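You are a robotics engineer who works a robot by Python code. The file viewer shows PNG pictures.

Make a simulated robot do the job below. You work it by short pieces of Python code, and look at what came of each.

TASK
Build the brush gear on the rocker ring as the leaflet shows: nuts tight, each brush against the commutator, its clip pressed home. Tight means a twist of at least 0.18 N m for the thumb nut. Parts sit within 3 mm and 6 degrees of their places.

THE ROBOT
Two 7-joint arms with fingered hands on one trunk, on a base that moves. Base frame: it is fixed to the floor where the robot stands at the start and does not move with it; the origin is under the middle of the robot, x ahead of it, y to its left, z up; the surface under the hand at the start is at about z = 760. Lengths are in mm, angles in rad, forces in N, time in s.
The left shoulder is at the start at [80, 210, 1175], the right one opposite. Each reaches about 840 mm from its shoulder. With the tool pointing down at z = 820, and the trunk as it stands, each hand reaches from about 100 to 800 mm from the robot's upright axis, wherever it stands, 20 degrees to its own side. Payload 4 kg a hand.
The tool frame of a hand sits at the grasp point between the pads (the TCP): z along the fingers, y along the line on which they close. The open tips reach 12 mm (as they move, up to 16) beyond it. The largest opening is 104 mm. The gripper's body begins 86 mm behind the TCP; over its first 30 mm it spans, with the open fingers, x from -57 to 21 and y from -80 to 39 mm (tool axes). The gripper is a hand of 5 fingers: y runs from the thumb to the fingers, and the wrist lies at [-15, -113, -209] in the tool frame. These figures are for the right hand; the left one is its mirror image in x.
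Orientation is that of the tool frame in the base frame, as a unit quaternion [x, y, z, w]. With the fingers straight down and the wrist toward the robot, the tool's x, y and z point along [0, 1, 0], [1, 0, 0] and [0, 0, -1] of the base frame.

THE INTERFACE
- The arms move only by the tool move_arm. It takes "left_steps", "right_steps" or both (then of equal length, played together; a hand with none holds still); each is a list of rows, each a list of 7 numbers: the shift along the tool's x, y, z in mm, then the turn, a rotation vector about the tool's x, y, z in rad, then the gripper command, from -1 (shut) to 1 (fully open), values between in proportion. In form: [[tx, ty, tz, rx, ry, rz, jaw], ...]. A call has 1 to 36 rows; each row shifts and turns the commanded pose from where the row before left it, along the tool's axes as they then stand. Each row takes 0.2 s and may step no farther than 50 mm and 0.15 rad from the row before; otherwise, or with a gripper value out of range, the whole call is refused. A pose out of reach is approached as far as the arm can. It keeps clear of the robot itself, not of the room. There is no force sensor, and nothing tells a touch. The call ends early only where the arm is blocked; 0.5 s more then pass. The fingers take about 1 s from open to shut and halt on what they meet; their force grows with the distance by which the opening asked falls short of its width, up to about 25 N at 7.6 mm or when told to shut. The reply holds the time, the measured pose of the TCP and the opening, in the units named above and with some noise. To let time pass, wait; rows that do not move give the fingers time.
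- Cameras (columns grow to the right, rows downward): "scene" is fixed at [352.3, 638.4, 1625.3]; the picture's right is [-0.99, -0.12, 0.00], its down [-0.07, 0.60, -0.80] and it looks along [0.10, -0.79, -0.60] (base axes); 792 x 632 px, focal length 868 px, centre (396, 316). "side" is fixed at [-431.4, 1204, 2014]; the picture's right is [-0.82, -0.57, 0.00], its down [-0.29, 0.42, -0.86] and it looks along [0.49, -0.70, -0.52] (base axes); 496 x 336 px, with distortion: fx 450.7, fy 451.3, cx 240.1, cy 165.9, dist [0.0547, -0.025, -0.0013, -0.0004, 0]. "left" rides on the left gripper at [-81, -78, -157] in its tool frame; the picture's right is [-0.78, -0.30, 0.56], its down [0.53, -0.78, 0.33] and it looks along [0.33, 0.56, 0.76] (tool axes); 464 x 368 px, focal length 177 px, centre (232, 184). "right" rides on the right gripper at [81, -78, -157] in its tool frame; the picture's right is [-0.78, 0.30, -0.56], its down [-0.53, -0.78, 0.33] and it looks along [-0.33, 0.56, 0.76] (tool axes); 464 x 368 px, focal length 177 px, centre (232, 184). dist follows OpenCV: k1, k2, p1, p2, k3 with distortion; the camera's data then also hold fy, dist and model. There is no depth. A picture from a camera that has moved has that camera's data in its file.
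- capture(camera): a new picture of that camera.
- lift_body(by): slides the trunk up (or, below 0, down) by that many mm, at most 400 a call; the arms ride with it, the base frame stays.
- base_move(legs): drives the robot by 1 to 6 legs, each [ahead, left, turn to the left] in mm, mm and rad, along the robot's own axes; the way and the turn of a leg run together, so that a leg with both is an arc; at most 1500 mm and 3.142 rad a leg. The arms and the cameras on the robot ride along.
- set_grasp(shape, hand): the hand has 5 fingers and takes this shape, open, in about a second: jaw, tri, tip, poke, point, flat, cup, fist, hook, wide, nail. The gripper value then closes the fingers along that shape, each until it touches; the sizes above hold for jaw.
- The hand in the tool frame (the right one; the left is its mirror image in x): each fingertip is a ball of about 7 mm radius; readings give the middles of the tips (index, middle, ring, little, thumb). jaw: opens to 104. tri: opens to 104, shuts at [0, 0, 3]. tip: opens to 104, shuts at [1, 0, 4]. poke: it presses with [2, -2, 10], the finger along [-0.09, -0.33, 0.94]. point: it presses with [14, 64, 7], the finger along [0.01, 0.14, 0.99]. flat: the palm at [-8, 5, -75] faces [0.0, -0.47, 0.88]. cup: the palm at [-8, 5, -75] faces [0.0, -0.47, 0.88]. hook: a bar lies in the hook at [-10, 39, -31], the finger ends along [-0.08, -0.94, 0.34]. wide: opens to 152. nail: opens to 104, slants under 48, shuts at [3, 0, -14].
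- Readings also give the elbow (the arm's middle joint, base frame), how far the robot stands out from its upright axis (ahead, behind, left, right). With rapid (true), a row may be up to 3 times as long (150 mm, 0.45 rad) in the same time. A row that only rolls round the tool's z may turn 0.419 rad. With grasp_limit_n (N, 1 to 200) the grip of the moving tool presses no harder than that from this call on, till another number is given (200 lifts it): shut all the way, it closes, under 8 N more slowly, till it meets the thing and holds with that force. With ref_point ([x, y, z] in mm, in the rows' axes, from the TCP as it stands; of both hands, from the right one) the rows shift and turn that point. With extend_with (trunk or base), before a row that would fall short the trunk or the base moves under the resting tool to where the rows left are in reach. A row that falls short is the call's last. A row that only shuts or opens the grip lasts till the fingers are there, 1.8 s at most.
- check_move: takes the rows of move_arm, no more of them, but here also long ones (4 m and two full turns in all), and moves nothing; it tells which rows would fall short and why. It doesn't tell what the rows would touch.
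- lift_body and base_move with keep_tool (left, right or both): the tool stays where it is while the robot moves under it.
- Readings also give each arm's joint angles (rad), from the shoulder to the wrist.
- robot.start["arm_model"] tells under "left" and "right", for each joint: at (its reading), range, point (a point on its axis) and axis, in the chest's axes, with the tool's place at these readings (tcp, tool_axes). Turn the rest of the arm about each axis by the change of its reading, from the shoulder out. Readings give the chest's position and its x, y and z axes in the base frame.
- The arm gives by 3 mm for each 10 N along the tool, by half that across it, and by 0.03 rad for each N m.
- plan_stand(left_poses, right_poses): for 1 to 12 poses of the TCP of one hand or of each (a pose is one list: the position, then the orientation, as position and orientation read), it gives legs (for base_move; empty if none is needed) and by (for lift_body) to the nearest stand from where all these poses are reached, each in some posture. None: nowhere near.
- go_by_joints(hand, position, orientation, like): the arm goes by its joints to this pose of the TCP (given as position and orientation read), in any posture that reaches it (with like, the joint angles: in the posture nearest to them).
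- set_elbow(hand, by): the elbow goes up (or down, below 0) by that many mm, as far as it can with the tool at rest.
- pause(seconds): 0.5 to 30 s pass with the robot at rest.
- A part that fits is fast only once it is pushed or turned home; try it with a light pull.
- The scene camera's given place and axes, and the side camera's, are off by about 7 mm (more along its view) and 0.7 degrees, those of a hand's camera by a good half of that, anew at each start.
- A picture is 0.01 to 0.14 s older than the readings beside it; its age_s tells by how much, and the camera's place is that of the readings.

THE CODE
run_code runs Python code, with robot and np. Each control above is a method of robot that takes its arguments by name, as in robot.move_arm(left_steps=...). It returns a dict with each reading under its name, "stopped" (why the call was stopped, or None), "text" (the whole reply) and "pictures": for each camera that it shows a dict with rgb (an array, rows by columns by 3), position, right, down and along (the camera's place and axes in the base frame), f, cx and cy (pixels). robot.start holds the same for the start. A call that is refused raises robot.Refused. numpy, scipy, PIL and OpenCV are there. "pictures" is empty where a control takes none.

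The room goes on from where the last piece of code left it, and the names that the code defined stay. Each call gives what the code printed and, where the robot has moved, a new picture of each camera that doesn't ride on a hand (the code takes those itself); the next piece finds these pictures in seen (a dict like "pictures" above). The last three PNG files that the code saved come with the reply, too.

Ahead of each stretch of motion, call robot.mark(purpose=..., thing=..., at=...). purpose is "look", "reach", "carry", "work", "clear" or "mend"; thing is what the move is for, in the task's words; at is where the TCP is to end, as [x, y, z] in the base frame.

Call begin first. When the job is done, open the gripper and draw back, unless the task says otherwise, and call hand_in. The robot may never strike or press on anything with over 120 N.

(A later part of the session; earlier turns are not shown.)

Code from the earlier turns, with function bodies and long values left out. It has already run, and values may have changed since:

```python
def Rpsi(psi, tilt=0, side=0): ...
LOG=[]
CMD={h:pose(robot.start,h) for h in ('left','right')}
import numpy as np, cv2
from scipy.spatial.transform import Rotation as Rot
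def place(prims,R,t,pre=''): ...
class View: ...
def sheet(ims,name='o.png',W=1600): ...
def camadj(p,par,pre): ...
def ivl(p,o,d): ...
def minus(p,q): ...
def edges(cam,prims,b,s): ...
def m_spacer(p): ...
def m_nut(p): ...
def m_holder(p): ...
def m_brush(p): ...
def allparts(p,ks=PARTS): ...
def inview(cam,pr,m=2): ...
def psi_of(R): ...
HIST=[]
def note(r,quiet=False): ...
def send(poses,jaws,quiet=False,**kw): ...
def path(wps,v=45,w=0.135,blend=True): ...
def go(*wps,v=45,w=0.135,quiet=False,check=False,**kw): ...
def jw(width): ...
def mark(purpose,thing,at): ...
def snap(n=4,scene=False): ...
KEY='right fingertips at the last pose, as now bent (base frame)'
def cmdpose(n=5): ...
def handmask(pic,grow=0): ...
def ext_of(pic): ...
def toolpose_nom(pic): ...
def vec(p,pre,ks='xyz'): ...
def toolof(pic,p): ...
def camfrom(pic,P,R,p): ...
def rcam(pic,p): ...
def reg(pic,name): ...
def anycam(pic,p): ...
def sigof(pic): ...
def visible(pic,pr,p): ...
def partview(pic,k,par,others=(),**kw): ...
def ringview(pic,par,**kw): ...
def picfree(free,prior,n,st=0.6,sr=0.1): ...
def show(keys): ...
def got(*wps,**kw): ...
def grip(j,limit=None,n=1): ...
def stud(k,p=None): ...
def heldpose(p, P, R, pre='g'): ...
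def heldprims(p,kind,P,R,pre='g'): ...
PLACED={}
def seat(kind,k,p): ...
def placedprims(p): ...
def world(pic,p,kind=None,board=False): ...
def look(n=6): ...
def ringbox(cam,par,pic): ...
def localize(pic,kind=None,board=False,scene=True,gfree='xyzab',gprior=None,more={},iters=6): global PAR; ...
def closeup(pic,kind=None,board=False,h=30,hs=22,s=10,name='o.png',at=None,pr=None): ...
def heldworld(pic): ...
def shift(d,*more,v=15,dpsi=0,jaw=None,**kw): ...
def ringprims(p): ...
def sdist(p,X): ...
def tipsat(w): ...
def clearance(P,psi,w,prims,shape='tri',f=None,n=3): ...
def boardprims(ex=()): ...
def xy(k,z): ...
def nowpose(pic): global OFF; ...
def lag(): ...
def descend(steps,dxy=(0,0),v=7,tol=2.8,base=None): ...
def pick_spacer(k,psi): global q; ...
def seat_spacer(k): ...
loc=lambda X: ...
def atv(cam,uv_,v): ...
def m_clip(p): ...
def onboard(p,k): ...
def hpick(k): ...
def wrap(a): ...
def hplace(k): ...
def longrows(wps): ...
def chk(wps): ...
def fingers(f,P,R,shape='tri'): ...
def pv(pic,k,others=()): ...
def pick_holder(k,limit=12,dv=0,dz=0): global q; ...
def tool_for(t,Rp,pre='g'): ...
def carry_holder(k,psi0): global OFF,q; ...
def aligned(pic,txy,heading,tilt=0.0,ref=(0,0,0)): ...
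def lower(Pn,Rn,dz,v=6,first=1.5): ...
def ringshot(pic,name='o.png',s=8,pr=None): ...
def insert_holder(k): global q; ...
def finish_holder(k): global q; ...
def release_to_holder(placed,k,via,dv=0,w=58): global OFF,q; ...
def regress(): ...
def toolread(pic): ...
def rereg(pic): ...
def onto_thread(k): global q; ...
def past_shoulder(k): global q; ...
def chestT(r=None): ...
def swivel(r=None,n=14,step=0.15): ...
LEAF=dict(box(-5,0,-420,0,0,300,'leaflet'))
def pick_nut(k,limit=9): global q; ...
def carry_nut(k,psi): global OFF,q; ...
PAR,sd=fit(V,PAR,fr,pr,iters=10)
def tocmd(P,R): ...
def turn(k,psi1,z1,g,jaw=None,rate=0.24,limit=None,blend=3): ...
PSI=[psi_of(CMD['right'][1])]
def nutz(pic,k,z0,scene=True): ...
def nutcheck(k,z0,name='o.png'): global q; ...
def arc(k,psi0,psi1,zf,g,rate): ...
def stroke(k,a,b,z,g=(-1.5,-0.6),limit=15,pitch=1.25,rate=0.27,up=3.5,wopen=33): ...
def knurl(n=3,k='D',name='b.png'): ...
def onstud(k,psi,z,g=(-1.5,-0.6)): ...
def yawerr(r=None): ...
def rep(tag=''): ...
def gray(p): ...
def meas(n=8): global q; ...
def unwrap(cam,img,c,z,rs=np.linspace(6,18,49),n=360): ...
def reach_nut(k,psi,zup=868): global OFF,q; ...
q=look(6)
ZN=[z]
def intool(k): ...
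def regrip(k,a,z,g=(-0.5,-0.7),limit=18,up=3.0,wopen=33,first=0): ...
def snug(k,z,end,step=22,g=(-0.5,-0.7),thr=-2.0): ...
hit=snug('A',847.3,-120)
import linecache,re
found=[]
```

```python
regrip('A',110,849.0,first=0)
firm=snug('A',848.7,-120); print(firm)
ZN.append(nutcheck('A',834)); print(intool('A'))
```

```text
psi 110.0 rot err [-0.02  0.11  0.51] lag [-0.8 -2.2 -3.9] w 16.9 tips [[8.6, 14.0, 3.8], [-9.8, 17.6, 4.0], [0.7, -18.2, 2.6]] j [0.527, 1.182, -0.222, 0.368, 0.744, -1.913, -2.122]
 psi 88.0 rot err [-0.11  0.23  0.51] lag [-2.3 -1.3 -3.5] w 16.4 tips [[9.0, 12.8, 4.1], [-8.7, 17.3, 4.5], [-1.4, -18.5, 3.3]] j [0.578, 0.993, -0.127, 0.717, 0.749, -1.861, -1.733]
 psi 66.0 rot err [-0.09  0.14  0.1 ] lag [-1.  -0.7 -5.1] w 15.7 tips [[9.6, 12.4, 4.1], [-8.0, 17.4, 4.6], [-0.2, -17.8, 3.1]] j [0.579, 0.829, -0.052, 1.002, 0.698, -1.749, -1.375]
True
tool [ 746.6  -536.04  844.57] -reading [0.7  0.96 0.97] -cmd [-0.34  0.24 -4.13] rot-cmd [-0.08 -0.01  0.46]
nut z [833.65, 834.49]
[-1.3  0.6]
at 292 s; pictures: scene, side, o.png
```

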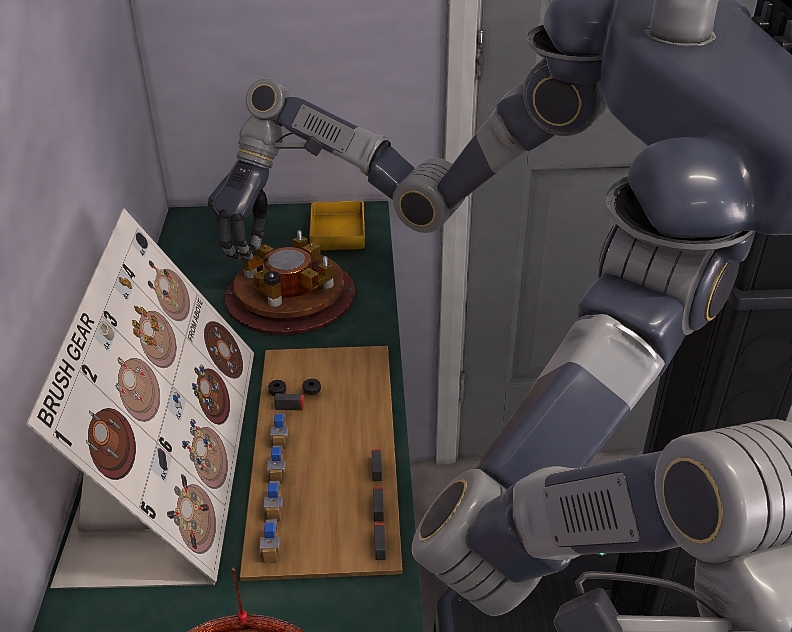

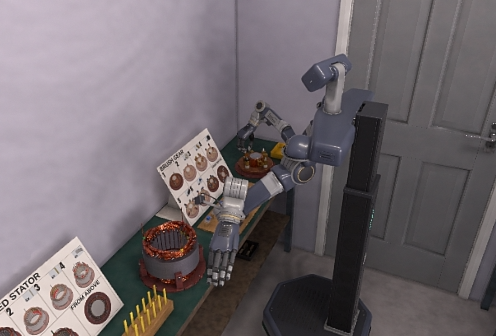

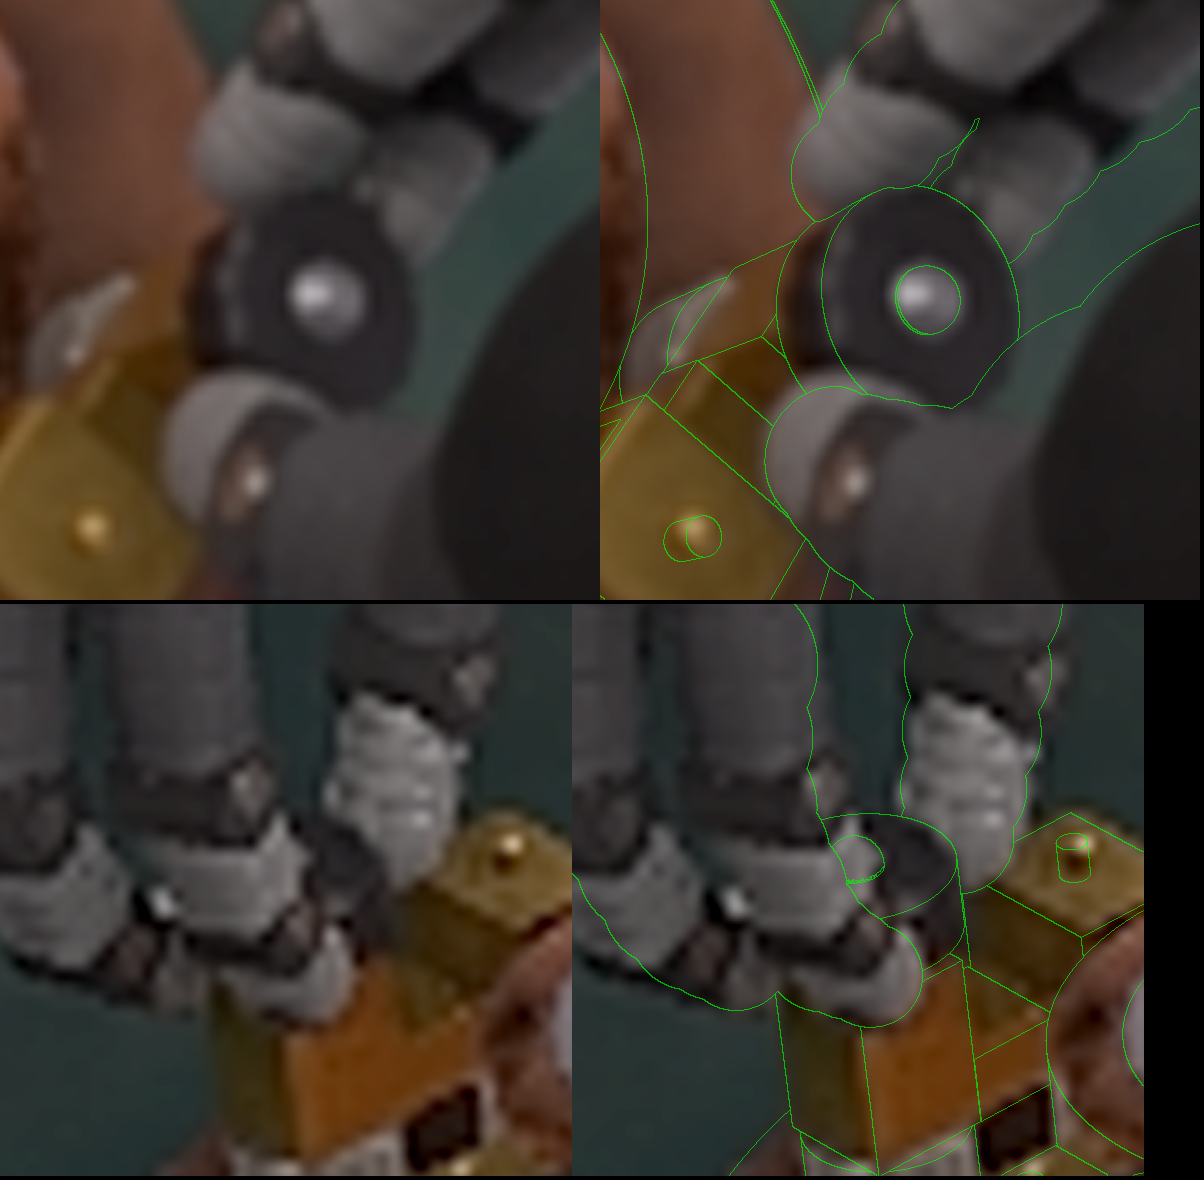

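```python
def snug(k,z,end,step=22,g=(-0.5,-0.7),thr=-2.2):
    while PSI[0]-step>=end:
        p=PSI[0]-step; go((onstud(k,p,z,g),p,None),quiet=True); PSI[0]=p; meas(4)
        r=LOG[-1]; f=r['right_fingertips']; it=intool(k); print('   w',r['right_width'],'nut in tool',it)
        if f[4][0]<thr or r['right_width']<13.5 or yawerr()[2]>0.95 or it[0]<-4: return True
    return False
firm=snug('A',848.7,-120); print(firm)
closeup(q)
```

```text
t 292.8 psi 44.0 vision rot [ 0.22 -0.32  0.75] read yaw 0.46 off tool [ 1.26 -0.24  4.13] tips [[8.6, 13.6, 3.6], [-8.6, 17.1, 4.2], [-0.2, -17.8, 3.1]]
   w 15.8 nut in tool [-1.6  0.5]
t 293.9 psi 22.0 vision rot [ 0.06 -0.39  0.58] read yaw 0.43 off tool [ 1.72 -0.75  3.96] tips [[8.6, 13.6, 3.6], [-8.6, 17.1, 4.2], [-0.2, -17.8, 3.1]]
   w 16.1 nut in tool [-1.7  0.5]
t 294.8 psi 0.0 vision rot [ 0.04 -0.17  0.6 ] read yaw 0.65 off tool [ 2.41 -1.1   4.16] tips [[8.6, 13.6, 3.6], [-8.6, 17.1, 4.2], [0.1, -18.7, 2.9]]
   w 15.6 nut in tool [-2.2  0.3]
t 295.8 psi -22.0 vision rot [ 0.25 -0.22  0.78] read yaw 0.81 off tool [ 4.04 -1.62  3.8 ] tips [[8.9, 11.3, 4.3], [-8.3, 17.3, 5.2], [0.1, -18.7, 2.9]]
   w 15.4 nut in tool [-3.9  0.2]
t 296.9 psi -44.0 vision rot [ 0.35 -0.25  0.87] read yaw 0.92 off tool [ 4.1  -2.36  3.69] tips [[8.9, 11.3, 4.3], [-8.3, 17.3, 5.2], [-1.4, -17.0, 2.7]]
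   w 14.7 nut in tool [-4.3  0.3]
True
at 297 s; pictures: scene, side, o.png
```

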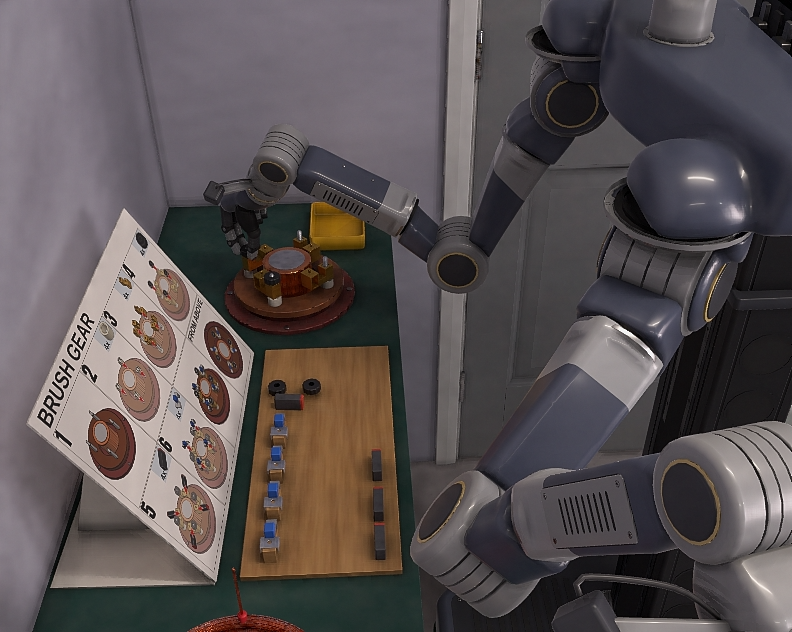

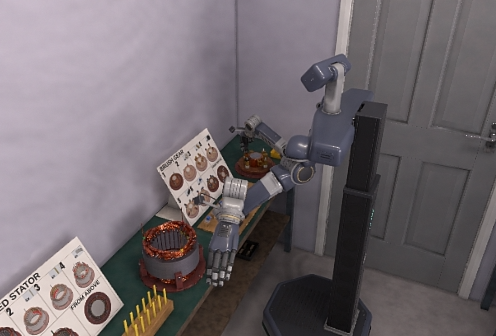

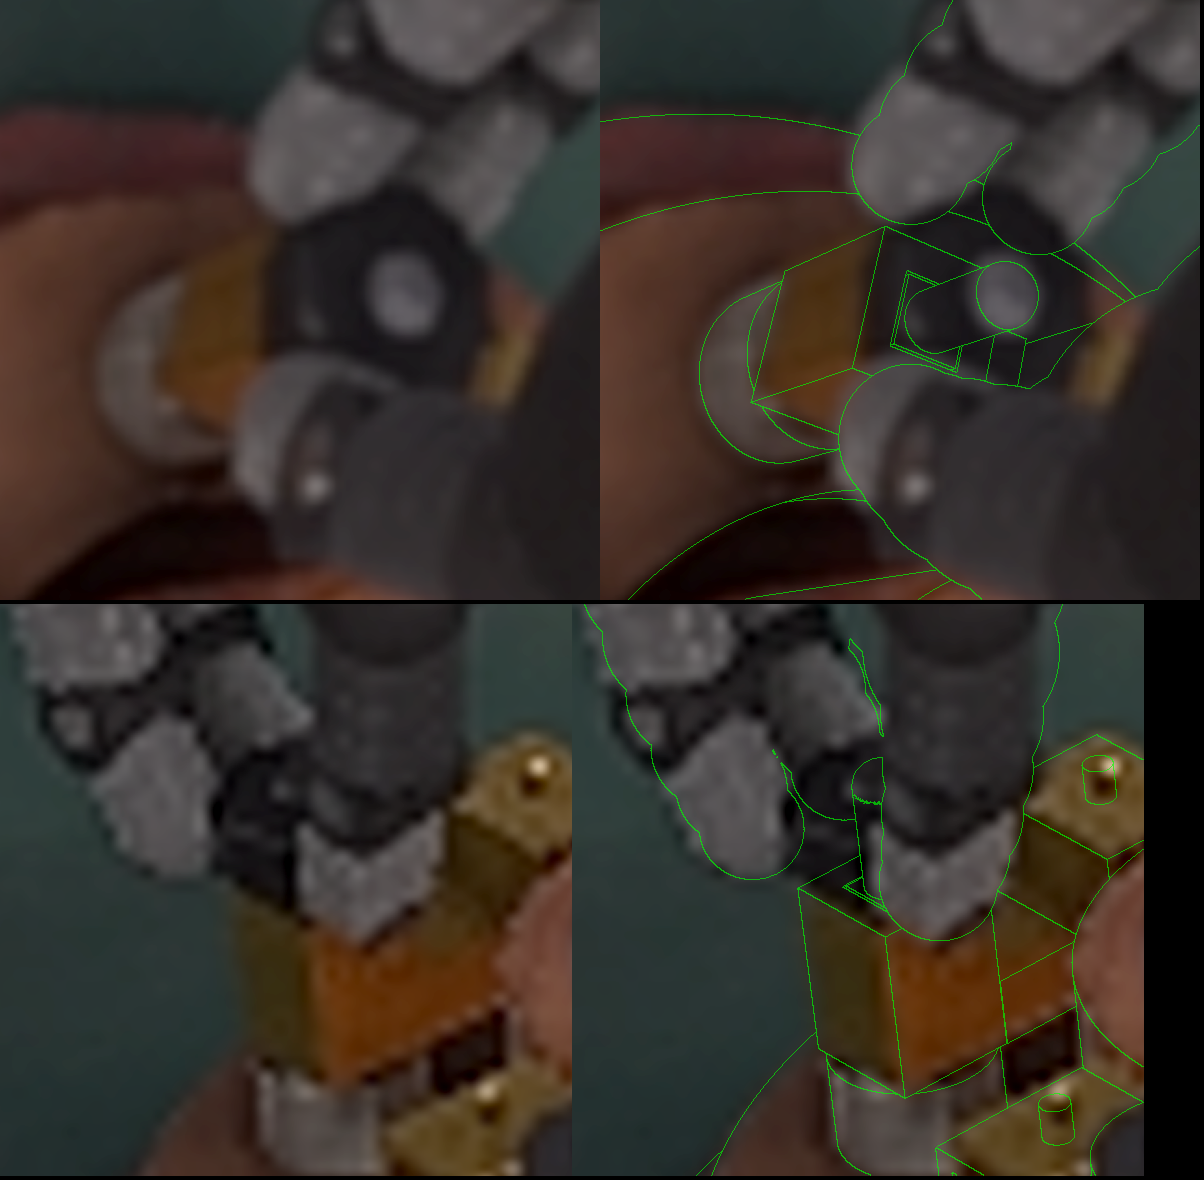

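```python
firm=snug('A',848.7,-90,step=11,g=(1.0,-0.7),thr=-2.8); print(firm)
closeup(q)
```

```text
t 297.8 psi -55.0 vision rot [-0.08 -0.25  1.04] read yaw 1.00 off tool [ 4.34 -2.63  4.04] tips [[10.1, 11.9, 3.5], [-8.1, 17.2, 4.5], [1.9, -17.7, 2.9]]
   w 15.2 nut in tool [-3.2  0.4]
True
at 298 s; pictures: scene, side, o.png
```

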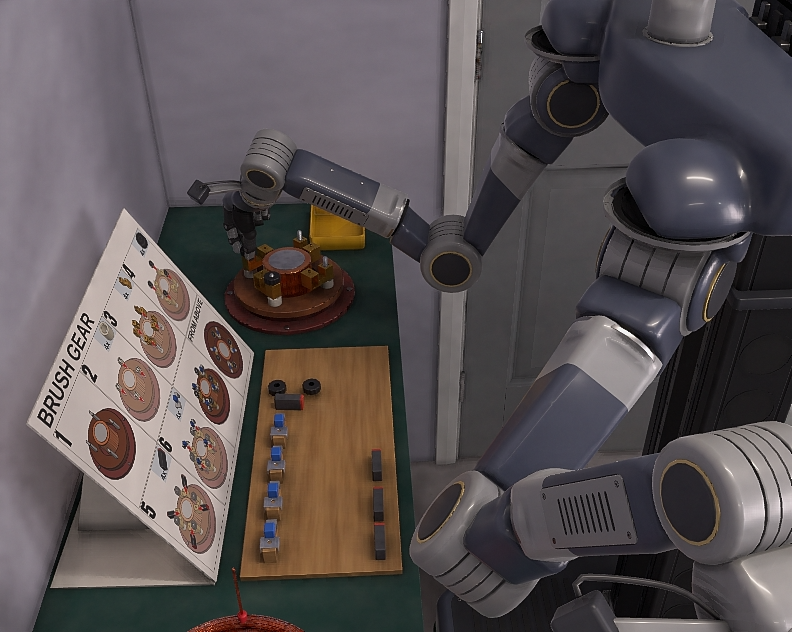

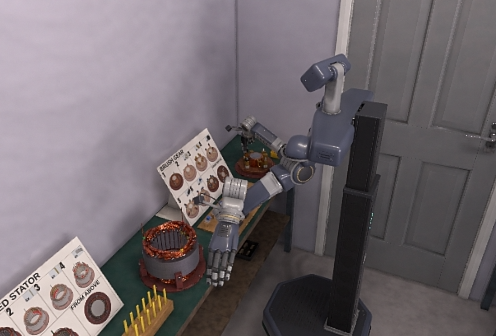

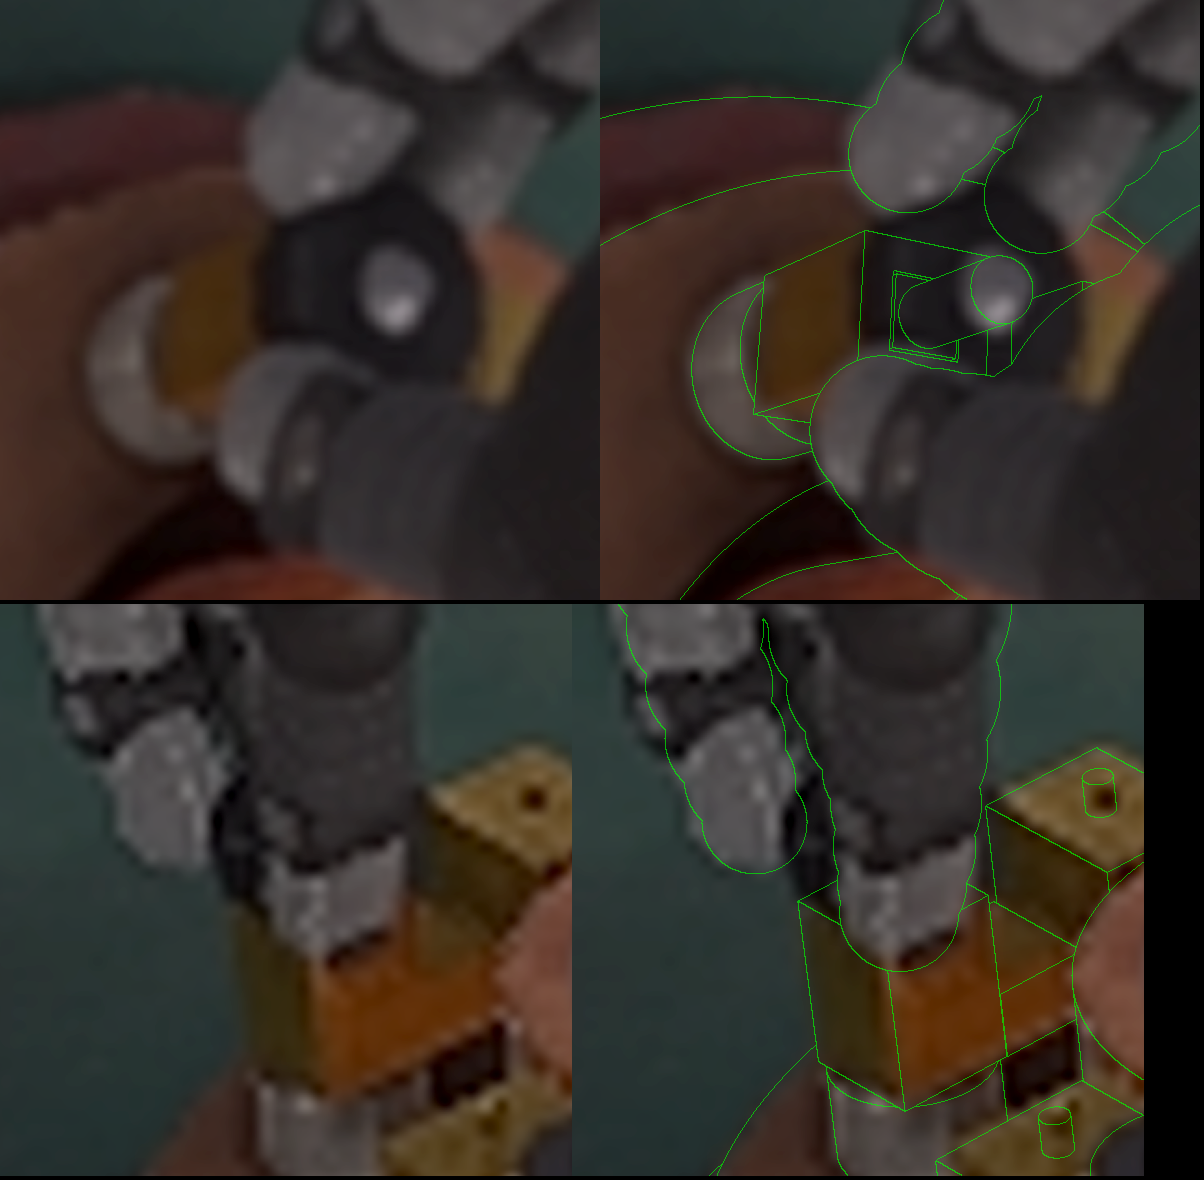

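```python
def snug(k,z,end,step=22,g=(-0.5,-0.7),thr=-2.2,ymax=1.5,xmin=-5):
    while PSI[0]-step>=end:
        p=PSI[0]-step; go((onstud(k,p,z,g),p,None),quiet=True); PSI[0]=p; meas(4)
        r=LOG[-1]; f=r['right_fingertips']; it=intool(k); print('   w',r['right_width'],'nut in tool',it)
        if f[4][0]<thr or f[4][0]>3.5 or r['right_width']<13 or yawerr()[2]>ymax or it[0]<xmin: return True
    return False
firm=snug('A',848.7,-118,step=15,g=(1.0,-0.7),thr=-2.5); print(firm)
closeup(q)
```

```text
t 298.7 psi -70.0 vision rot [ 0.12 -0.37  1.23] read yaw 1.09 off tool [ 3.96 -3.34  4.53] tips [[9.5, 10.3, 2.8], [-6.9, 17.8, 5.0], [-0.2, -17.4, 2.8]]
   w 15.2 nut in tool [-3.2  0.9]
t 299.5 psi -85.0 vision rot [-0.15 -0.83  1.28] read yaw 1.19 off tool [ 3.56 -3.51  4.14] tips [[9.5, 10.3, 2.8], [-7.9, 18.3, 4.9], [-0.6, -17.4, 3.1]]
   w 15.1 nut in tool [-3.3  0.9]
t 300.3 psi -100.0 vision rot [-0.39 -0.76  0.76] read yaw 0.82 off tool [5.9  1.4  4.89] tips [[9.2, 5.3, 1.9], [-9.4, 13.4, 3.6], [11.0, -5.0, -0.5]]
   w 13.4 nut in tool [-6.  -4.1]
True
at 300 s; pictures: scene, side, o.png
```

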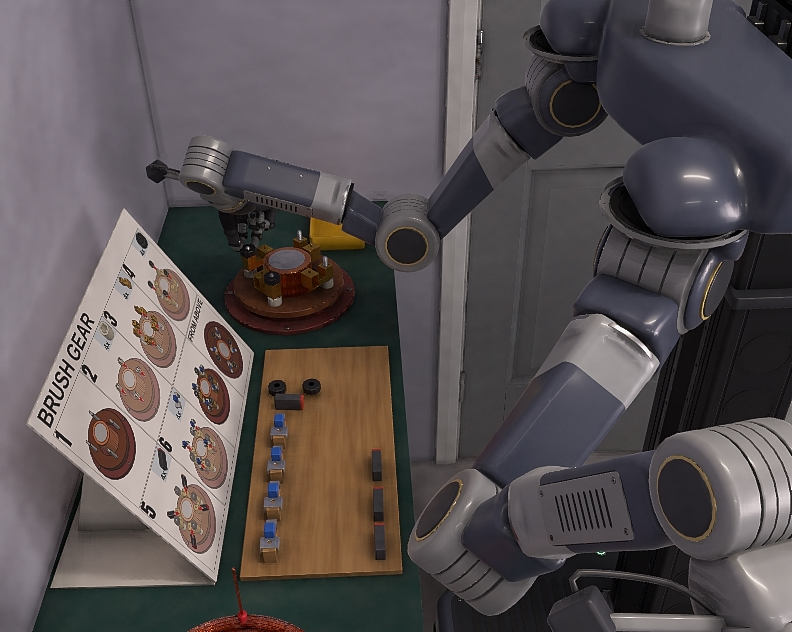

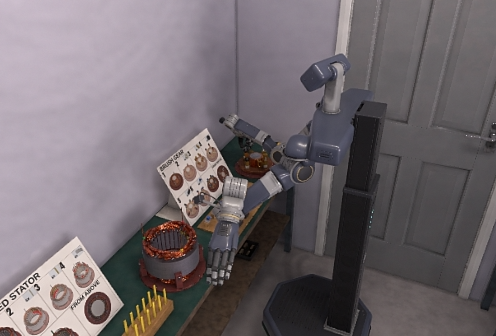

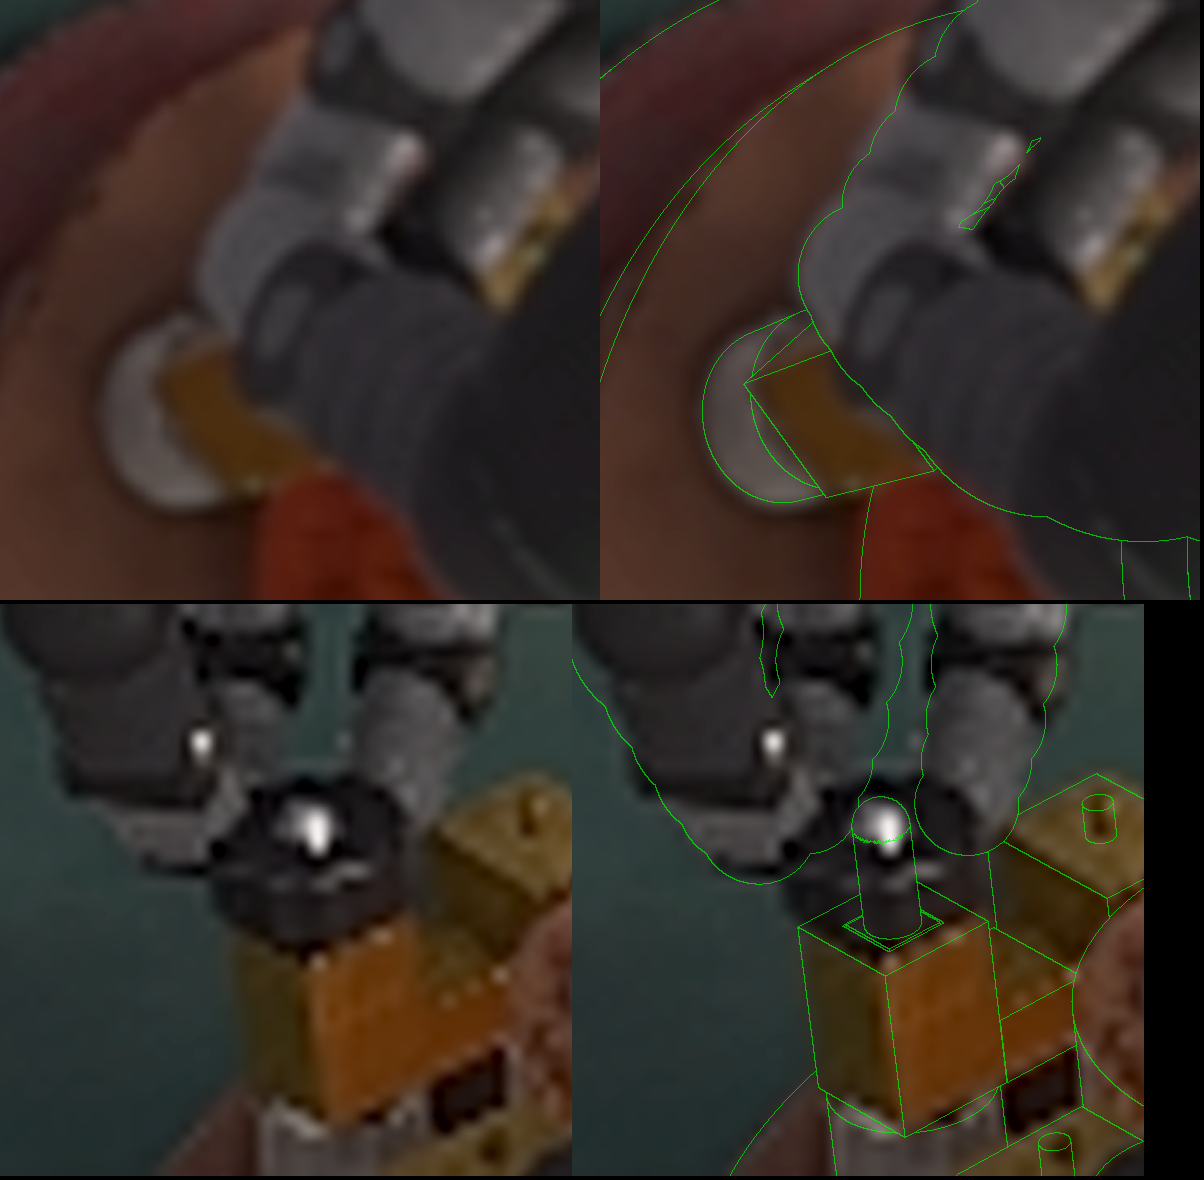

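```python
mark('clear','thumb nut',stud('A')+[0,0,866])
shift([0,0,19],v=10); 
print(LOG[-1]['chest position'],LOG[-1]['left_position'],LOG[-1]['right_joint angles'],LOG[-1]['right_elbow'])
grip(jw(37)); meas(8)
print(nutz(q,'A',834))
print([ (r['t'],r['chest position'][2]) for r in LOG[-22:]])
closeup(q,at=stud('A')+[0,0,840],pr=ringprims(PAR)+placedprims(PAR)+place(m_nut(PAR),np.eye(3),stud('A')+[0,0,833.6],'held'))
```

```text
t=301.9 P=[ 747.2 -540.5  862.2] psi=-99.6 w=0.0 err=[-0.45 -1.92 -5.5 ] rot=[-0.1   0.12  0.36]
[144.9, -266.7, 1176.2] [168.1, 465.0, 1092.9] [0.04, 0.86, 0.115, 1.014, -0.773, -1.923, 1.539] [466.5, -434.7, 964.0]
t=303.1 P=[ 747.2 -540.4  862.4] psi=-99.6 w=37.9 err=[-0.45 -1.82 -5.3 ] rot=[-0.11  0.01  0.36]
t 303.1 psi -100.0 vision rot [0.03 0.18 0.33] read yaw 0.36 off tool [-0.77  0.57  5.18] tips [[7.8, 26.1, 4.4], [-8.8, 25.8, 4.3], [0.3, -26.5, 2.8]]
[832.65, 833.76]
[(277.8, 1175.6), (278.7, 1175.9), (279.6, 1175.9), (280.5, 1175.7), (281.5, 1175.7), (282.6, 1175.9), (283.6, 1176.0), (284.5, 1175.8), (289.6, 1175.7), (290.7, 1175.7), (291.8, 1175.7), (292.8, 1175.7), (293.9, 1175.2), (294.8, 1175.2), (295.8, 1174.8), (296.9, 1174.8), (297.8, 1175.7), (298.7, 1175.7), (299.5, 1175.9), (300.3, 1176.0), (301.9, 1176.2), (303.1, 1176.2)]
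at 303 s; pictures: scene, side, o.png
```

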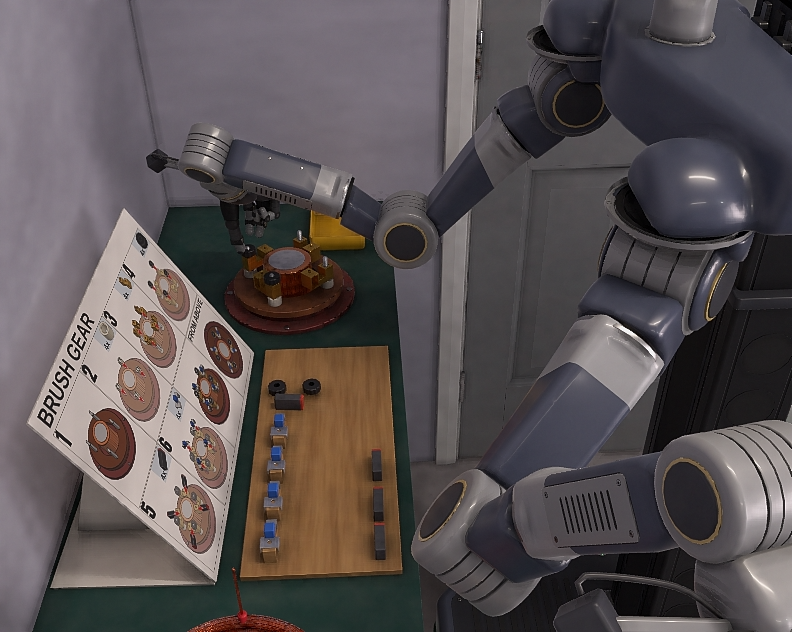

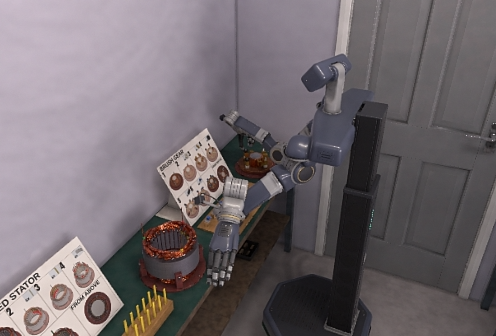

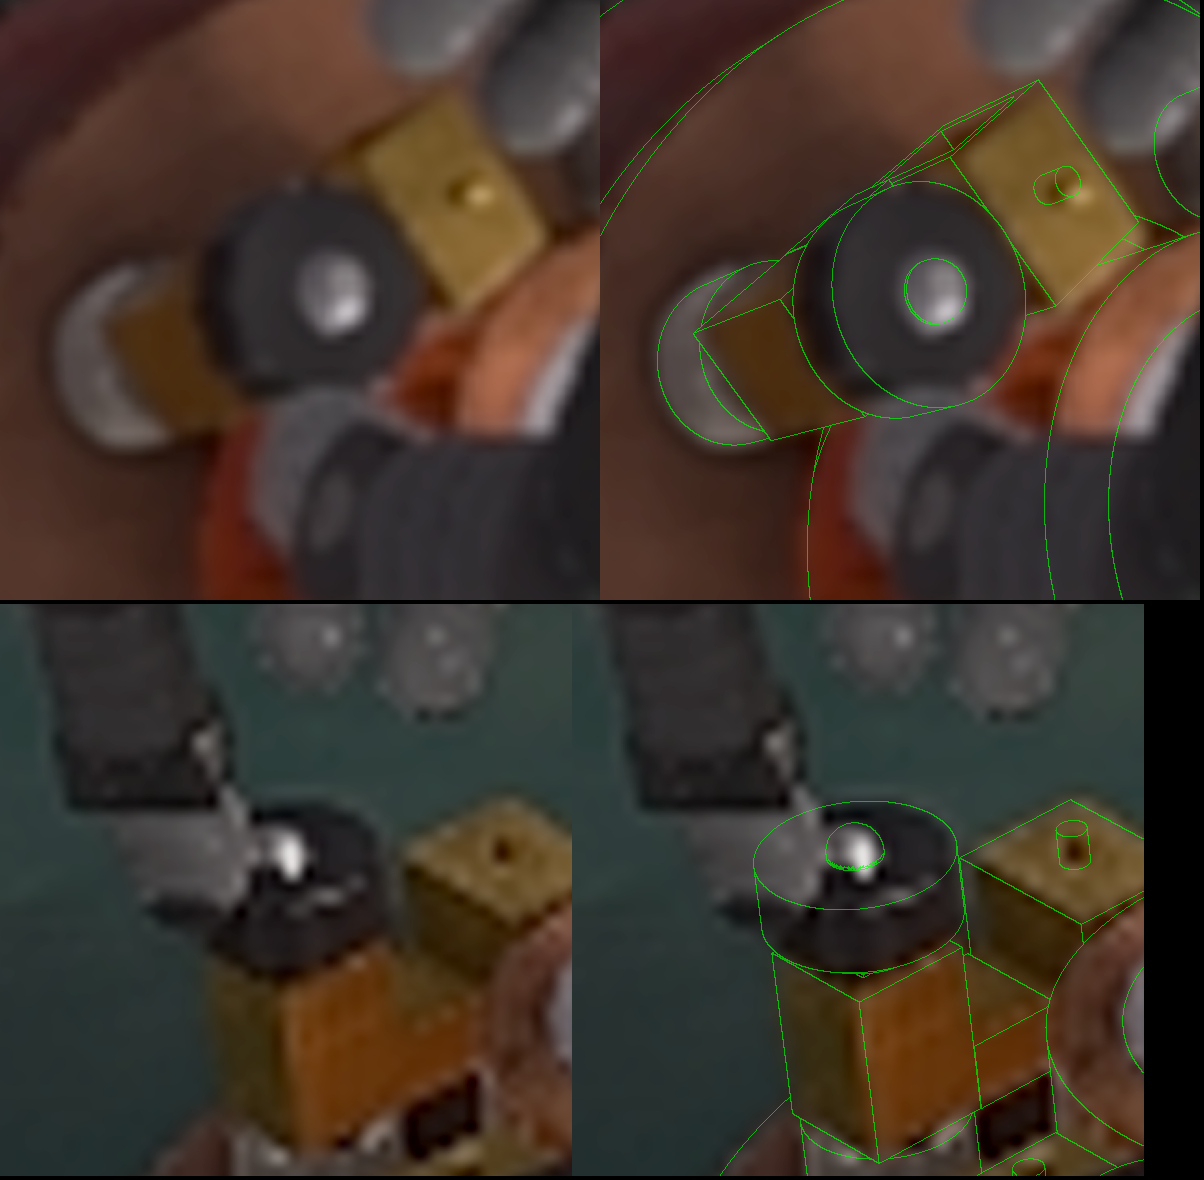

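```python
Pq,Rq,fq,sd,nn=cmdpose(5)
print(Pq-CMD['right'][0],np.degrees(Rot.from_matrix(Rq@CMD['right'][1].T).as_rotvec()),sd,nn,KEY)
for t_,Pc,Rc,P,R in HIST[-60:]:
    print(t_,round(psi_of(Rc)),np.round(P-Pc,1),np.round(np.degrees(Rot.from_matrix(R@Rc.T).as_rotvec()),2))
```

```text
[-0.62 -1.82 -4.42] [-0.02  0.03  0.53] 0.26949041399855794 14 right fingertips at the last pose, as now bent (base frame)
142.8 110 [0.5 0.  0.8] [-0.15  0.21  0.28]
143.5 110 [ 0.6  1.6 -1.2] [-0.04  0.23  0.28]
144.1 110 [-1.2 -0.5  0.9] [-0.02  0.11  0.28]
146.7 10 [-0.5  0.7  2.3] [-0.06 -0.25  0.14]
149.8 -105 [ 0.1 -0.3  1.6] [ 0.1  -0.13  0.07]
159.2 -100 [ 0.5 -0.  -1. ] [-0.33  0.14  0.02]
159.9 -100 [ 2.6 -0.  -3.6] [-0.21  0.25 -0.21]
168.9 -95 [ 0.2  1.2 -0.7] [-0.12 -0.11 -0.16]
177.7 -95 [ 0.8 -1.2  0.8] [ 0.1  -0.23 -0.04]
186.8 -100 [ 0.9 -0.3  0.7] [-0.26 -0.32  0.02]
196.0 -100 [ 1.9 -0.9  0.6] [-0.37 -0.31  0.13]
205.4 -100 [ 5.6 -7.3  2.3] [-0.34 -1.24 -0.1 ]
206.8 -100 [-0.  -2.1 -0.6] [-0.01 -0.11  0.24]
208.0 -100 [ 0.5 -0.5 -1.3] [-0.11  0.01  0.24]
210.7 -40 [-2.3 -1.7 -2.1] [-0.16 -0.2   0.05]
212.4 -40 [-2.4 -1.6 -2.4] [-0.16 -0.2   0.05]
213.3 -48 [-2.2 -0.9 -2.5] [-0.32 -0.12  0.71]
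214.1 -56 [ 0.1 -1.2 -2.6] [ 0.03 -0.11  0.55]
215.6 -56 [-0.6 -0.8 -2.2] [ 0.03 -0.11  0.33]
216.2 -56 [-1.1 -0.7 -3. ] [-0.11 -0.03  0.33]
217.5 -56 [-1.1 -1.9 -1.7] [ 0.03 -0.11  0.08]
218.2 -63 [-0.8 -2.5 -1.7] [-0.14  0.08  0.07]
218.9 -70 [ 1.7 -0.9 -2.5] [-0.45 -0.08  0.62]
219.4 -70 [-1.5 -1.7 -1.7] [-0.25  0.07  0.28]
220.9 -70 [-0.5 -0.6 -2.8] [-0.23 -0.04  0.39]
225.4 40 [ 0.6 -2.5 -3.1] [-0.01  0.26  0.2 ]
226.1 40 [ 0.4 -3.2 -1.3] [-0.01  0.26  0.2 ]
227.4 40 [ 0.3 -3.  -0.8] [-0.01  0.26  0.2 ]
230.8 110 [ 2.3 -2.1 -2.5] [-0.13  0.09 -0.08]
232.5 110 [ 1.  -1.4 -2.8] [-0.13  0.09  0.39]
233.1 110 [ 1.6 -2.2 -1.7] [-0.13  0.09  0.39]
237.3 -120 [ 0.3 -0.1 -1.1] [-0.36 -0.02 -0.02]
245.5 -120 [ 1.5  0.  -2.1] [-0.34 -0.38  0.2 ]
253.8 -120 [ 2.2 -1.6 -2.1] [-0.32 -0.75  0.2 ]
262.0 -120 [-0.5 -0.4 -2.2] [-0.45 -0.35  0.57]
270.2 -120 [ 2.  -1.  -3.2] [-0.26 -0.52  0.45]
275.9 88 [-3.  -3.2 -4.6] [0.12 0.34 0.28]
276.9 66 [-3.  -2.1 -4.6] [-0.22  0.05  0.46]
277.8 44 [-2.  -0.6 -3.6] [0.04 0.11 0.46]
278.7 22 [-2.6  1.8 -5.5] [ 0.41 -0.    0.33]
279.6 0 [-2.7  1.3 -3.8] [ 0.41 -0.24  0.49]
280.5 -22 [ 0.4  2.4 -4.2] [ 0.48 -0.09  0.56]
281.5 -44 [-1.5  2.9 -5.6] [ 0.19 -0.17  0.77]
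282.6 -66 [ 0.6  1.8 -4.7] [-0.04 -0.36  0.6 ]
283.6 -88 [ 1.9  1.5 -4.2] [-0.22 -0.69  0.64]
284.5 -110 [ 2.5  0.7 -4.1] [ 0.09 -0.83  0.66]
289.6 110 [-0.8 -2.2 -3.9] [-0.02  0.11  0.51]
290.7 88 [-2.3 -1.3 -3.5] [-0.11  0.23  0.51]
291.8 66 [-1.  -0.7 -5.1] [-0.09  0.14  0.1 ]
292.8 44 [-2.6 -1.  -4.9] [ 0.42 -0.18  0.46]
293.9 22 [-1.9  0.5 -4.2] [ 0.22 -0.29  0.43]
294.8 0 [-0.7  1.2 -4.3] [ 0.24 -0.24  0.65]
295.8 -22 [ 0.4  2.5 -3.4] [ 0.19 -0.29  0.81]
296.9 -44 [ 0.9  3.8 -4.1] [ 0.24 -0.27  0.92]
297.8 -55 [ 2.8  2.9 -3.9] [-0.12 -0.4   1.  ]
298.7 -70 [ 3.8  2.8 -3.8] [ 0.1  -0.56  1.09]
299.5 -85 [ 3.1  2.1 -3.6] [-0.19 -0.93  1.19]
300.3 -100 [ 6.4 -5.2 -4.7] [-0.55 -0.99  0.82]
301.9 -100 [-0.5 -1.9 -5.5] [-0.1   0.12  0.36]
303.1 -100 [-0.5 -1.8 -5.3] [-0.11  0.01  0.36]
at 303 s; pictures: scene, side
```

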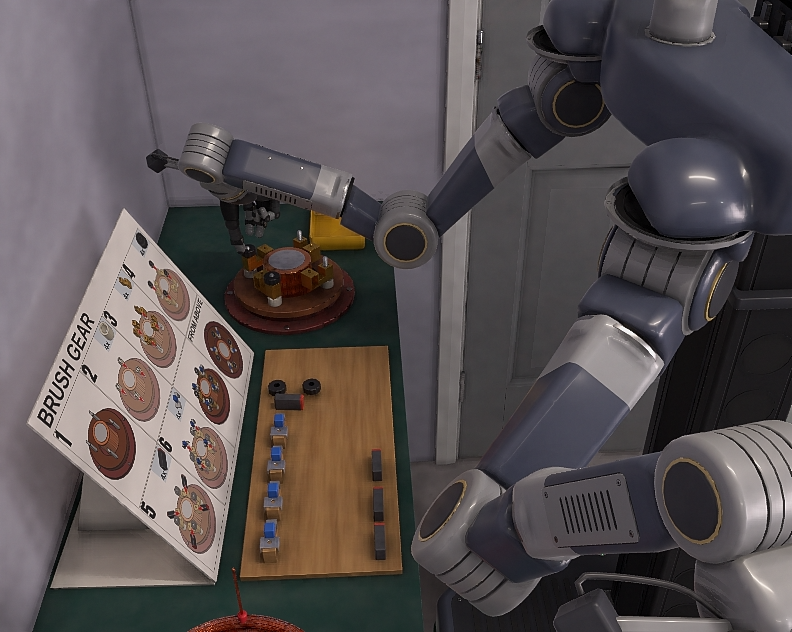

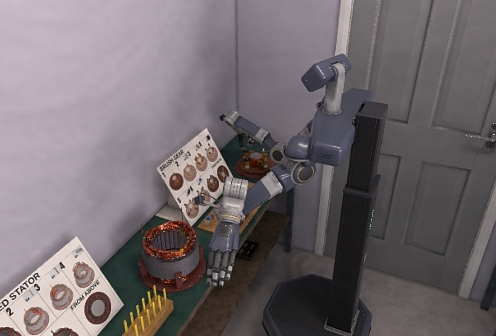

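```python
CMD['right']=(Pq,Rq)
PLACED[('N','A')]=1; PAR['NAdz']=1.4
print(clearance(xy('N1',782.2),40,37,boardprims(['N1']),n=4))
reach_nut('N1',40,zup=870)
closeup(q,board=True)
```

```text
[(8.5, 'N2b'), (11.9, 'B4body'), (15.5, 'N2c'), (35.7, 'B4red')]
t=307.7 P=[ 642.1 -280.3  793.8] psi=39.8 w=38.2 err=[-0.41 -1.7  -0.5 ] rot=[-0.1   0.05 -0.16]
tool [ 643.2  -279.08  793.94] -reading [1.1  1.22 0.14] -cmd [ 0.69 -0.48 -0.36] rot-cmd [-0.17 -0.12 -0.11]
at 308 s; pictures: scene, side, o.png
```

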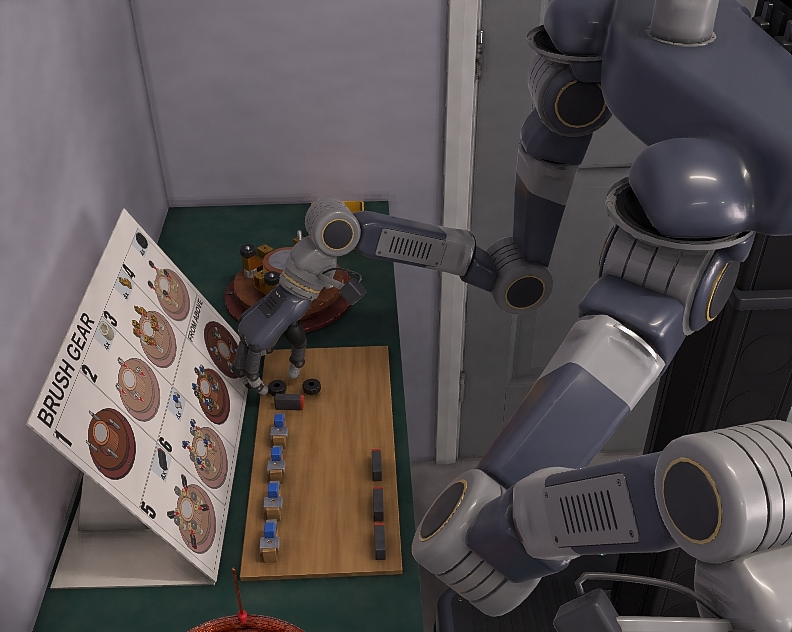

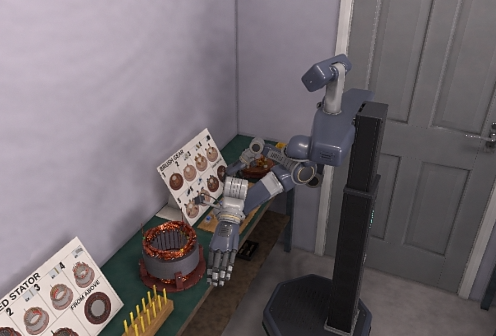

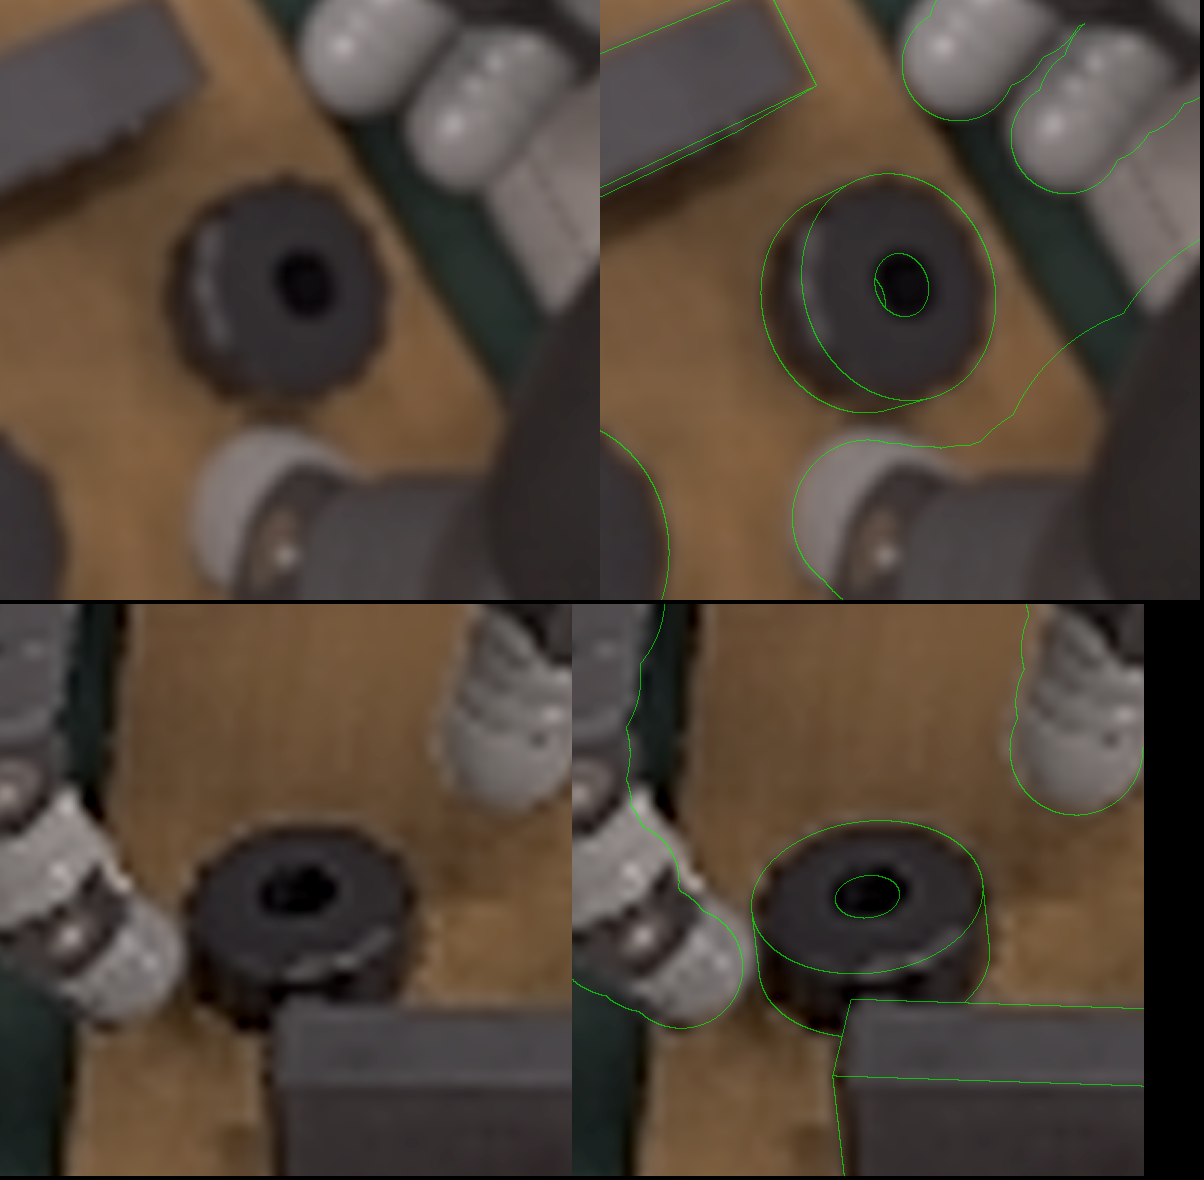

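```python
LP=LEAF if isinstance(LEAF,list) else [LEAF]
def leafgap(P,psi,w=37):
    R=Rpsi(psi) if np.isscalar(psi) else psi
    body=np.array([[x,y,z] for x in (-58,24) for y,z in ((w/2+32,-45),(w/2+30,-75),(39,-100),(-70,-110))]+[[81+a,-78+b,-157+c] for a in (-25,25) for b in (-25,25) for c in (-25,25)])
    body=np.array([b for b in body if not (b[0]==-58 and b[2]==-45)]+[[-52,20,-40]])
    X=np.array(P)+body@R.T
    return clearance(P,R,w,LP,n=1)[0][0], round(float(min(sdist(p,X).min() for p in LP)),1)
gap=leafgap(xy('N1',782.2),40); print(gap)
assert min(gap)>3
pick_nut('N1')
closeup(q,'N',board=True,name='b.png')
assert abs(PAR['gx'])<4 and abs(PAR['gy'])<4 and q['reading']['right_width']>16
carry_nut('B',130)
localize(q,'N',scene=False,gfree='xyzab',gprior=dict(z=1.5))
closeup(q,'N')
```

```text
(10.0, 19.1)
t=308.7 P=[ 640.6 -276.9  781.6] psi=39.8 w=38.2 err=[-1.19 -0.86 -0.96] rot=[-0.05 -0.1  -0.16]
t=310.0 P=[ 640.7 -277.   781.9] psi=39.8 w=23.0 err=[-1.09 -0.96 -0.66] rot=[-0.05 -0.1  -0.16]
[[8.2, 13.6, 4.3], [-9.5, 18.7, 3.8], [-25.1, -7.7, -55.9], [-35.8, -7.8, -62.4], [0.2, -22.0, 3.2]]
tool [ 640.81 -276.25  782.64] -reading [0.11 0.75 0.74] -cmd [-0.98 -0.21  0.08] rot-cmd [-0.12 -0.09 -0.16]
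expected [-1.75  1.12 11.9 ]
tool [ 641.04 -276.09  782.51] -reading [0.34 0.91 0.61] -cmd [-0.75 -0.06 -0.04] rot-cmd [-0.1  -0.07 -0.1 ]
held in tool [-2.26 -1.08 11.9 ] [0 0 0] world [ 641.68 -278.53  770.62] up [-0.07  0.1 ] u-heading 39.9
t=314.5 P=[ 671.5 -599.2  863.9] psi=129.9 w=18.3 err=[ 0.66 -1.8  -2.6 ] rot=[-0.04  0.11 -0.12]
[[8.4, 10.0, 3.6], [-8.8, 17.5, 4.1], [-24.7, -4.1, -65.9], [-37.0, -6.4, -69.7], [-1.0, -18.0, 2.0]] [0.897, 1.246, -1.197, 0.682, 1.562, -1.99, -2.271]
tool [ 673.23 -596.27  862.91] -reading [ 1.73  2.93 -0.99] -cmd [ 2.4   1.14 -3.59] rot-cmd [ 0.12  0.02 -0.01]
held in tool [-4.35 -2.15 11.53] [1.85 0.57 0.  ] world [ 677.94 -595.09  851.38] up [1.07 1.51] u-heading 130.0
at 314 s; pictures: scene, side, b.png, o.png
```

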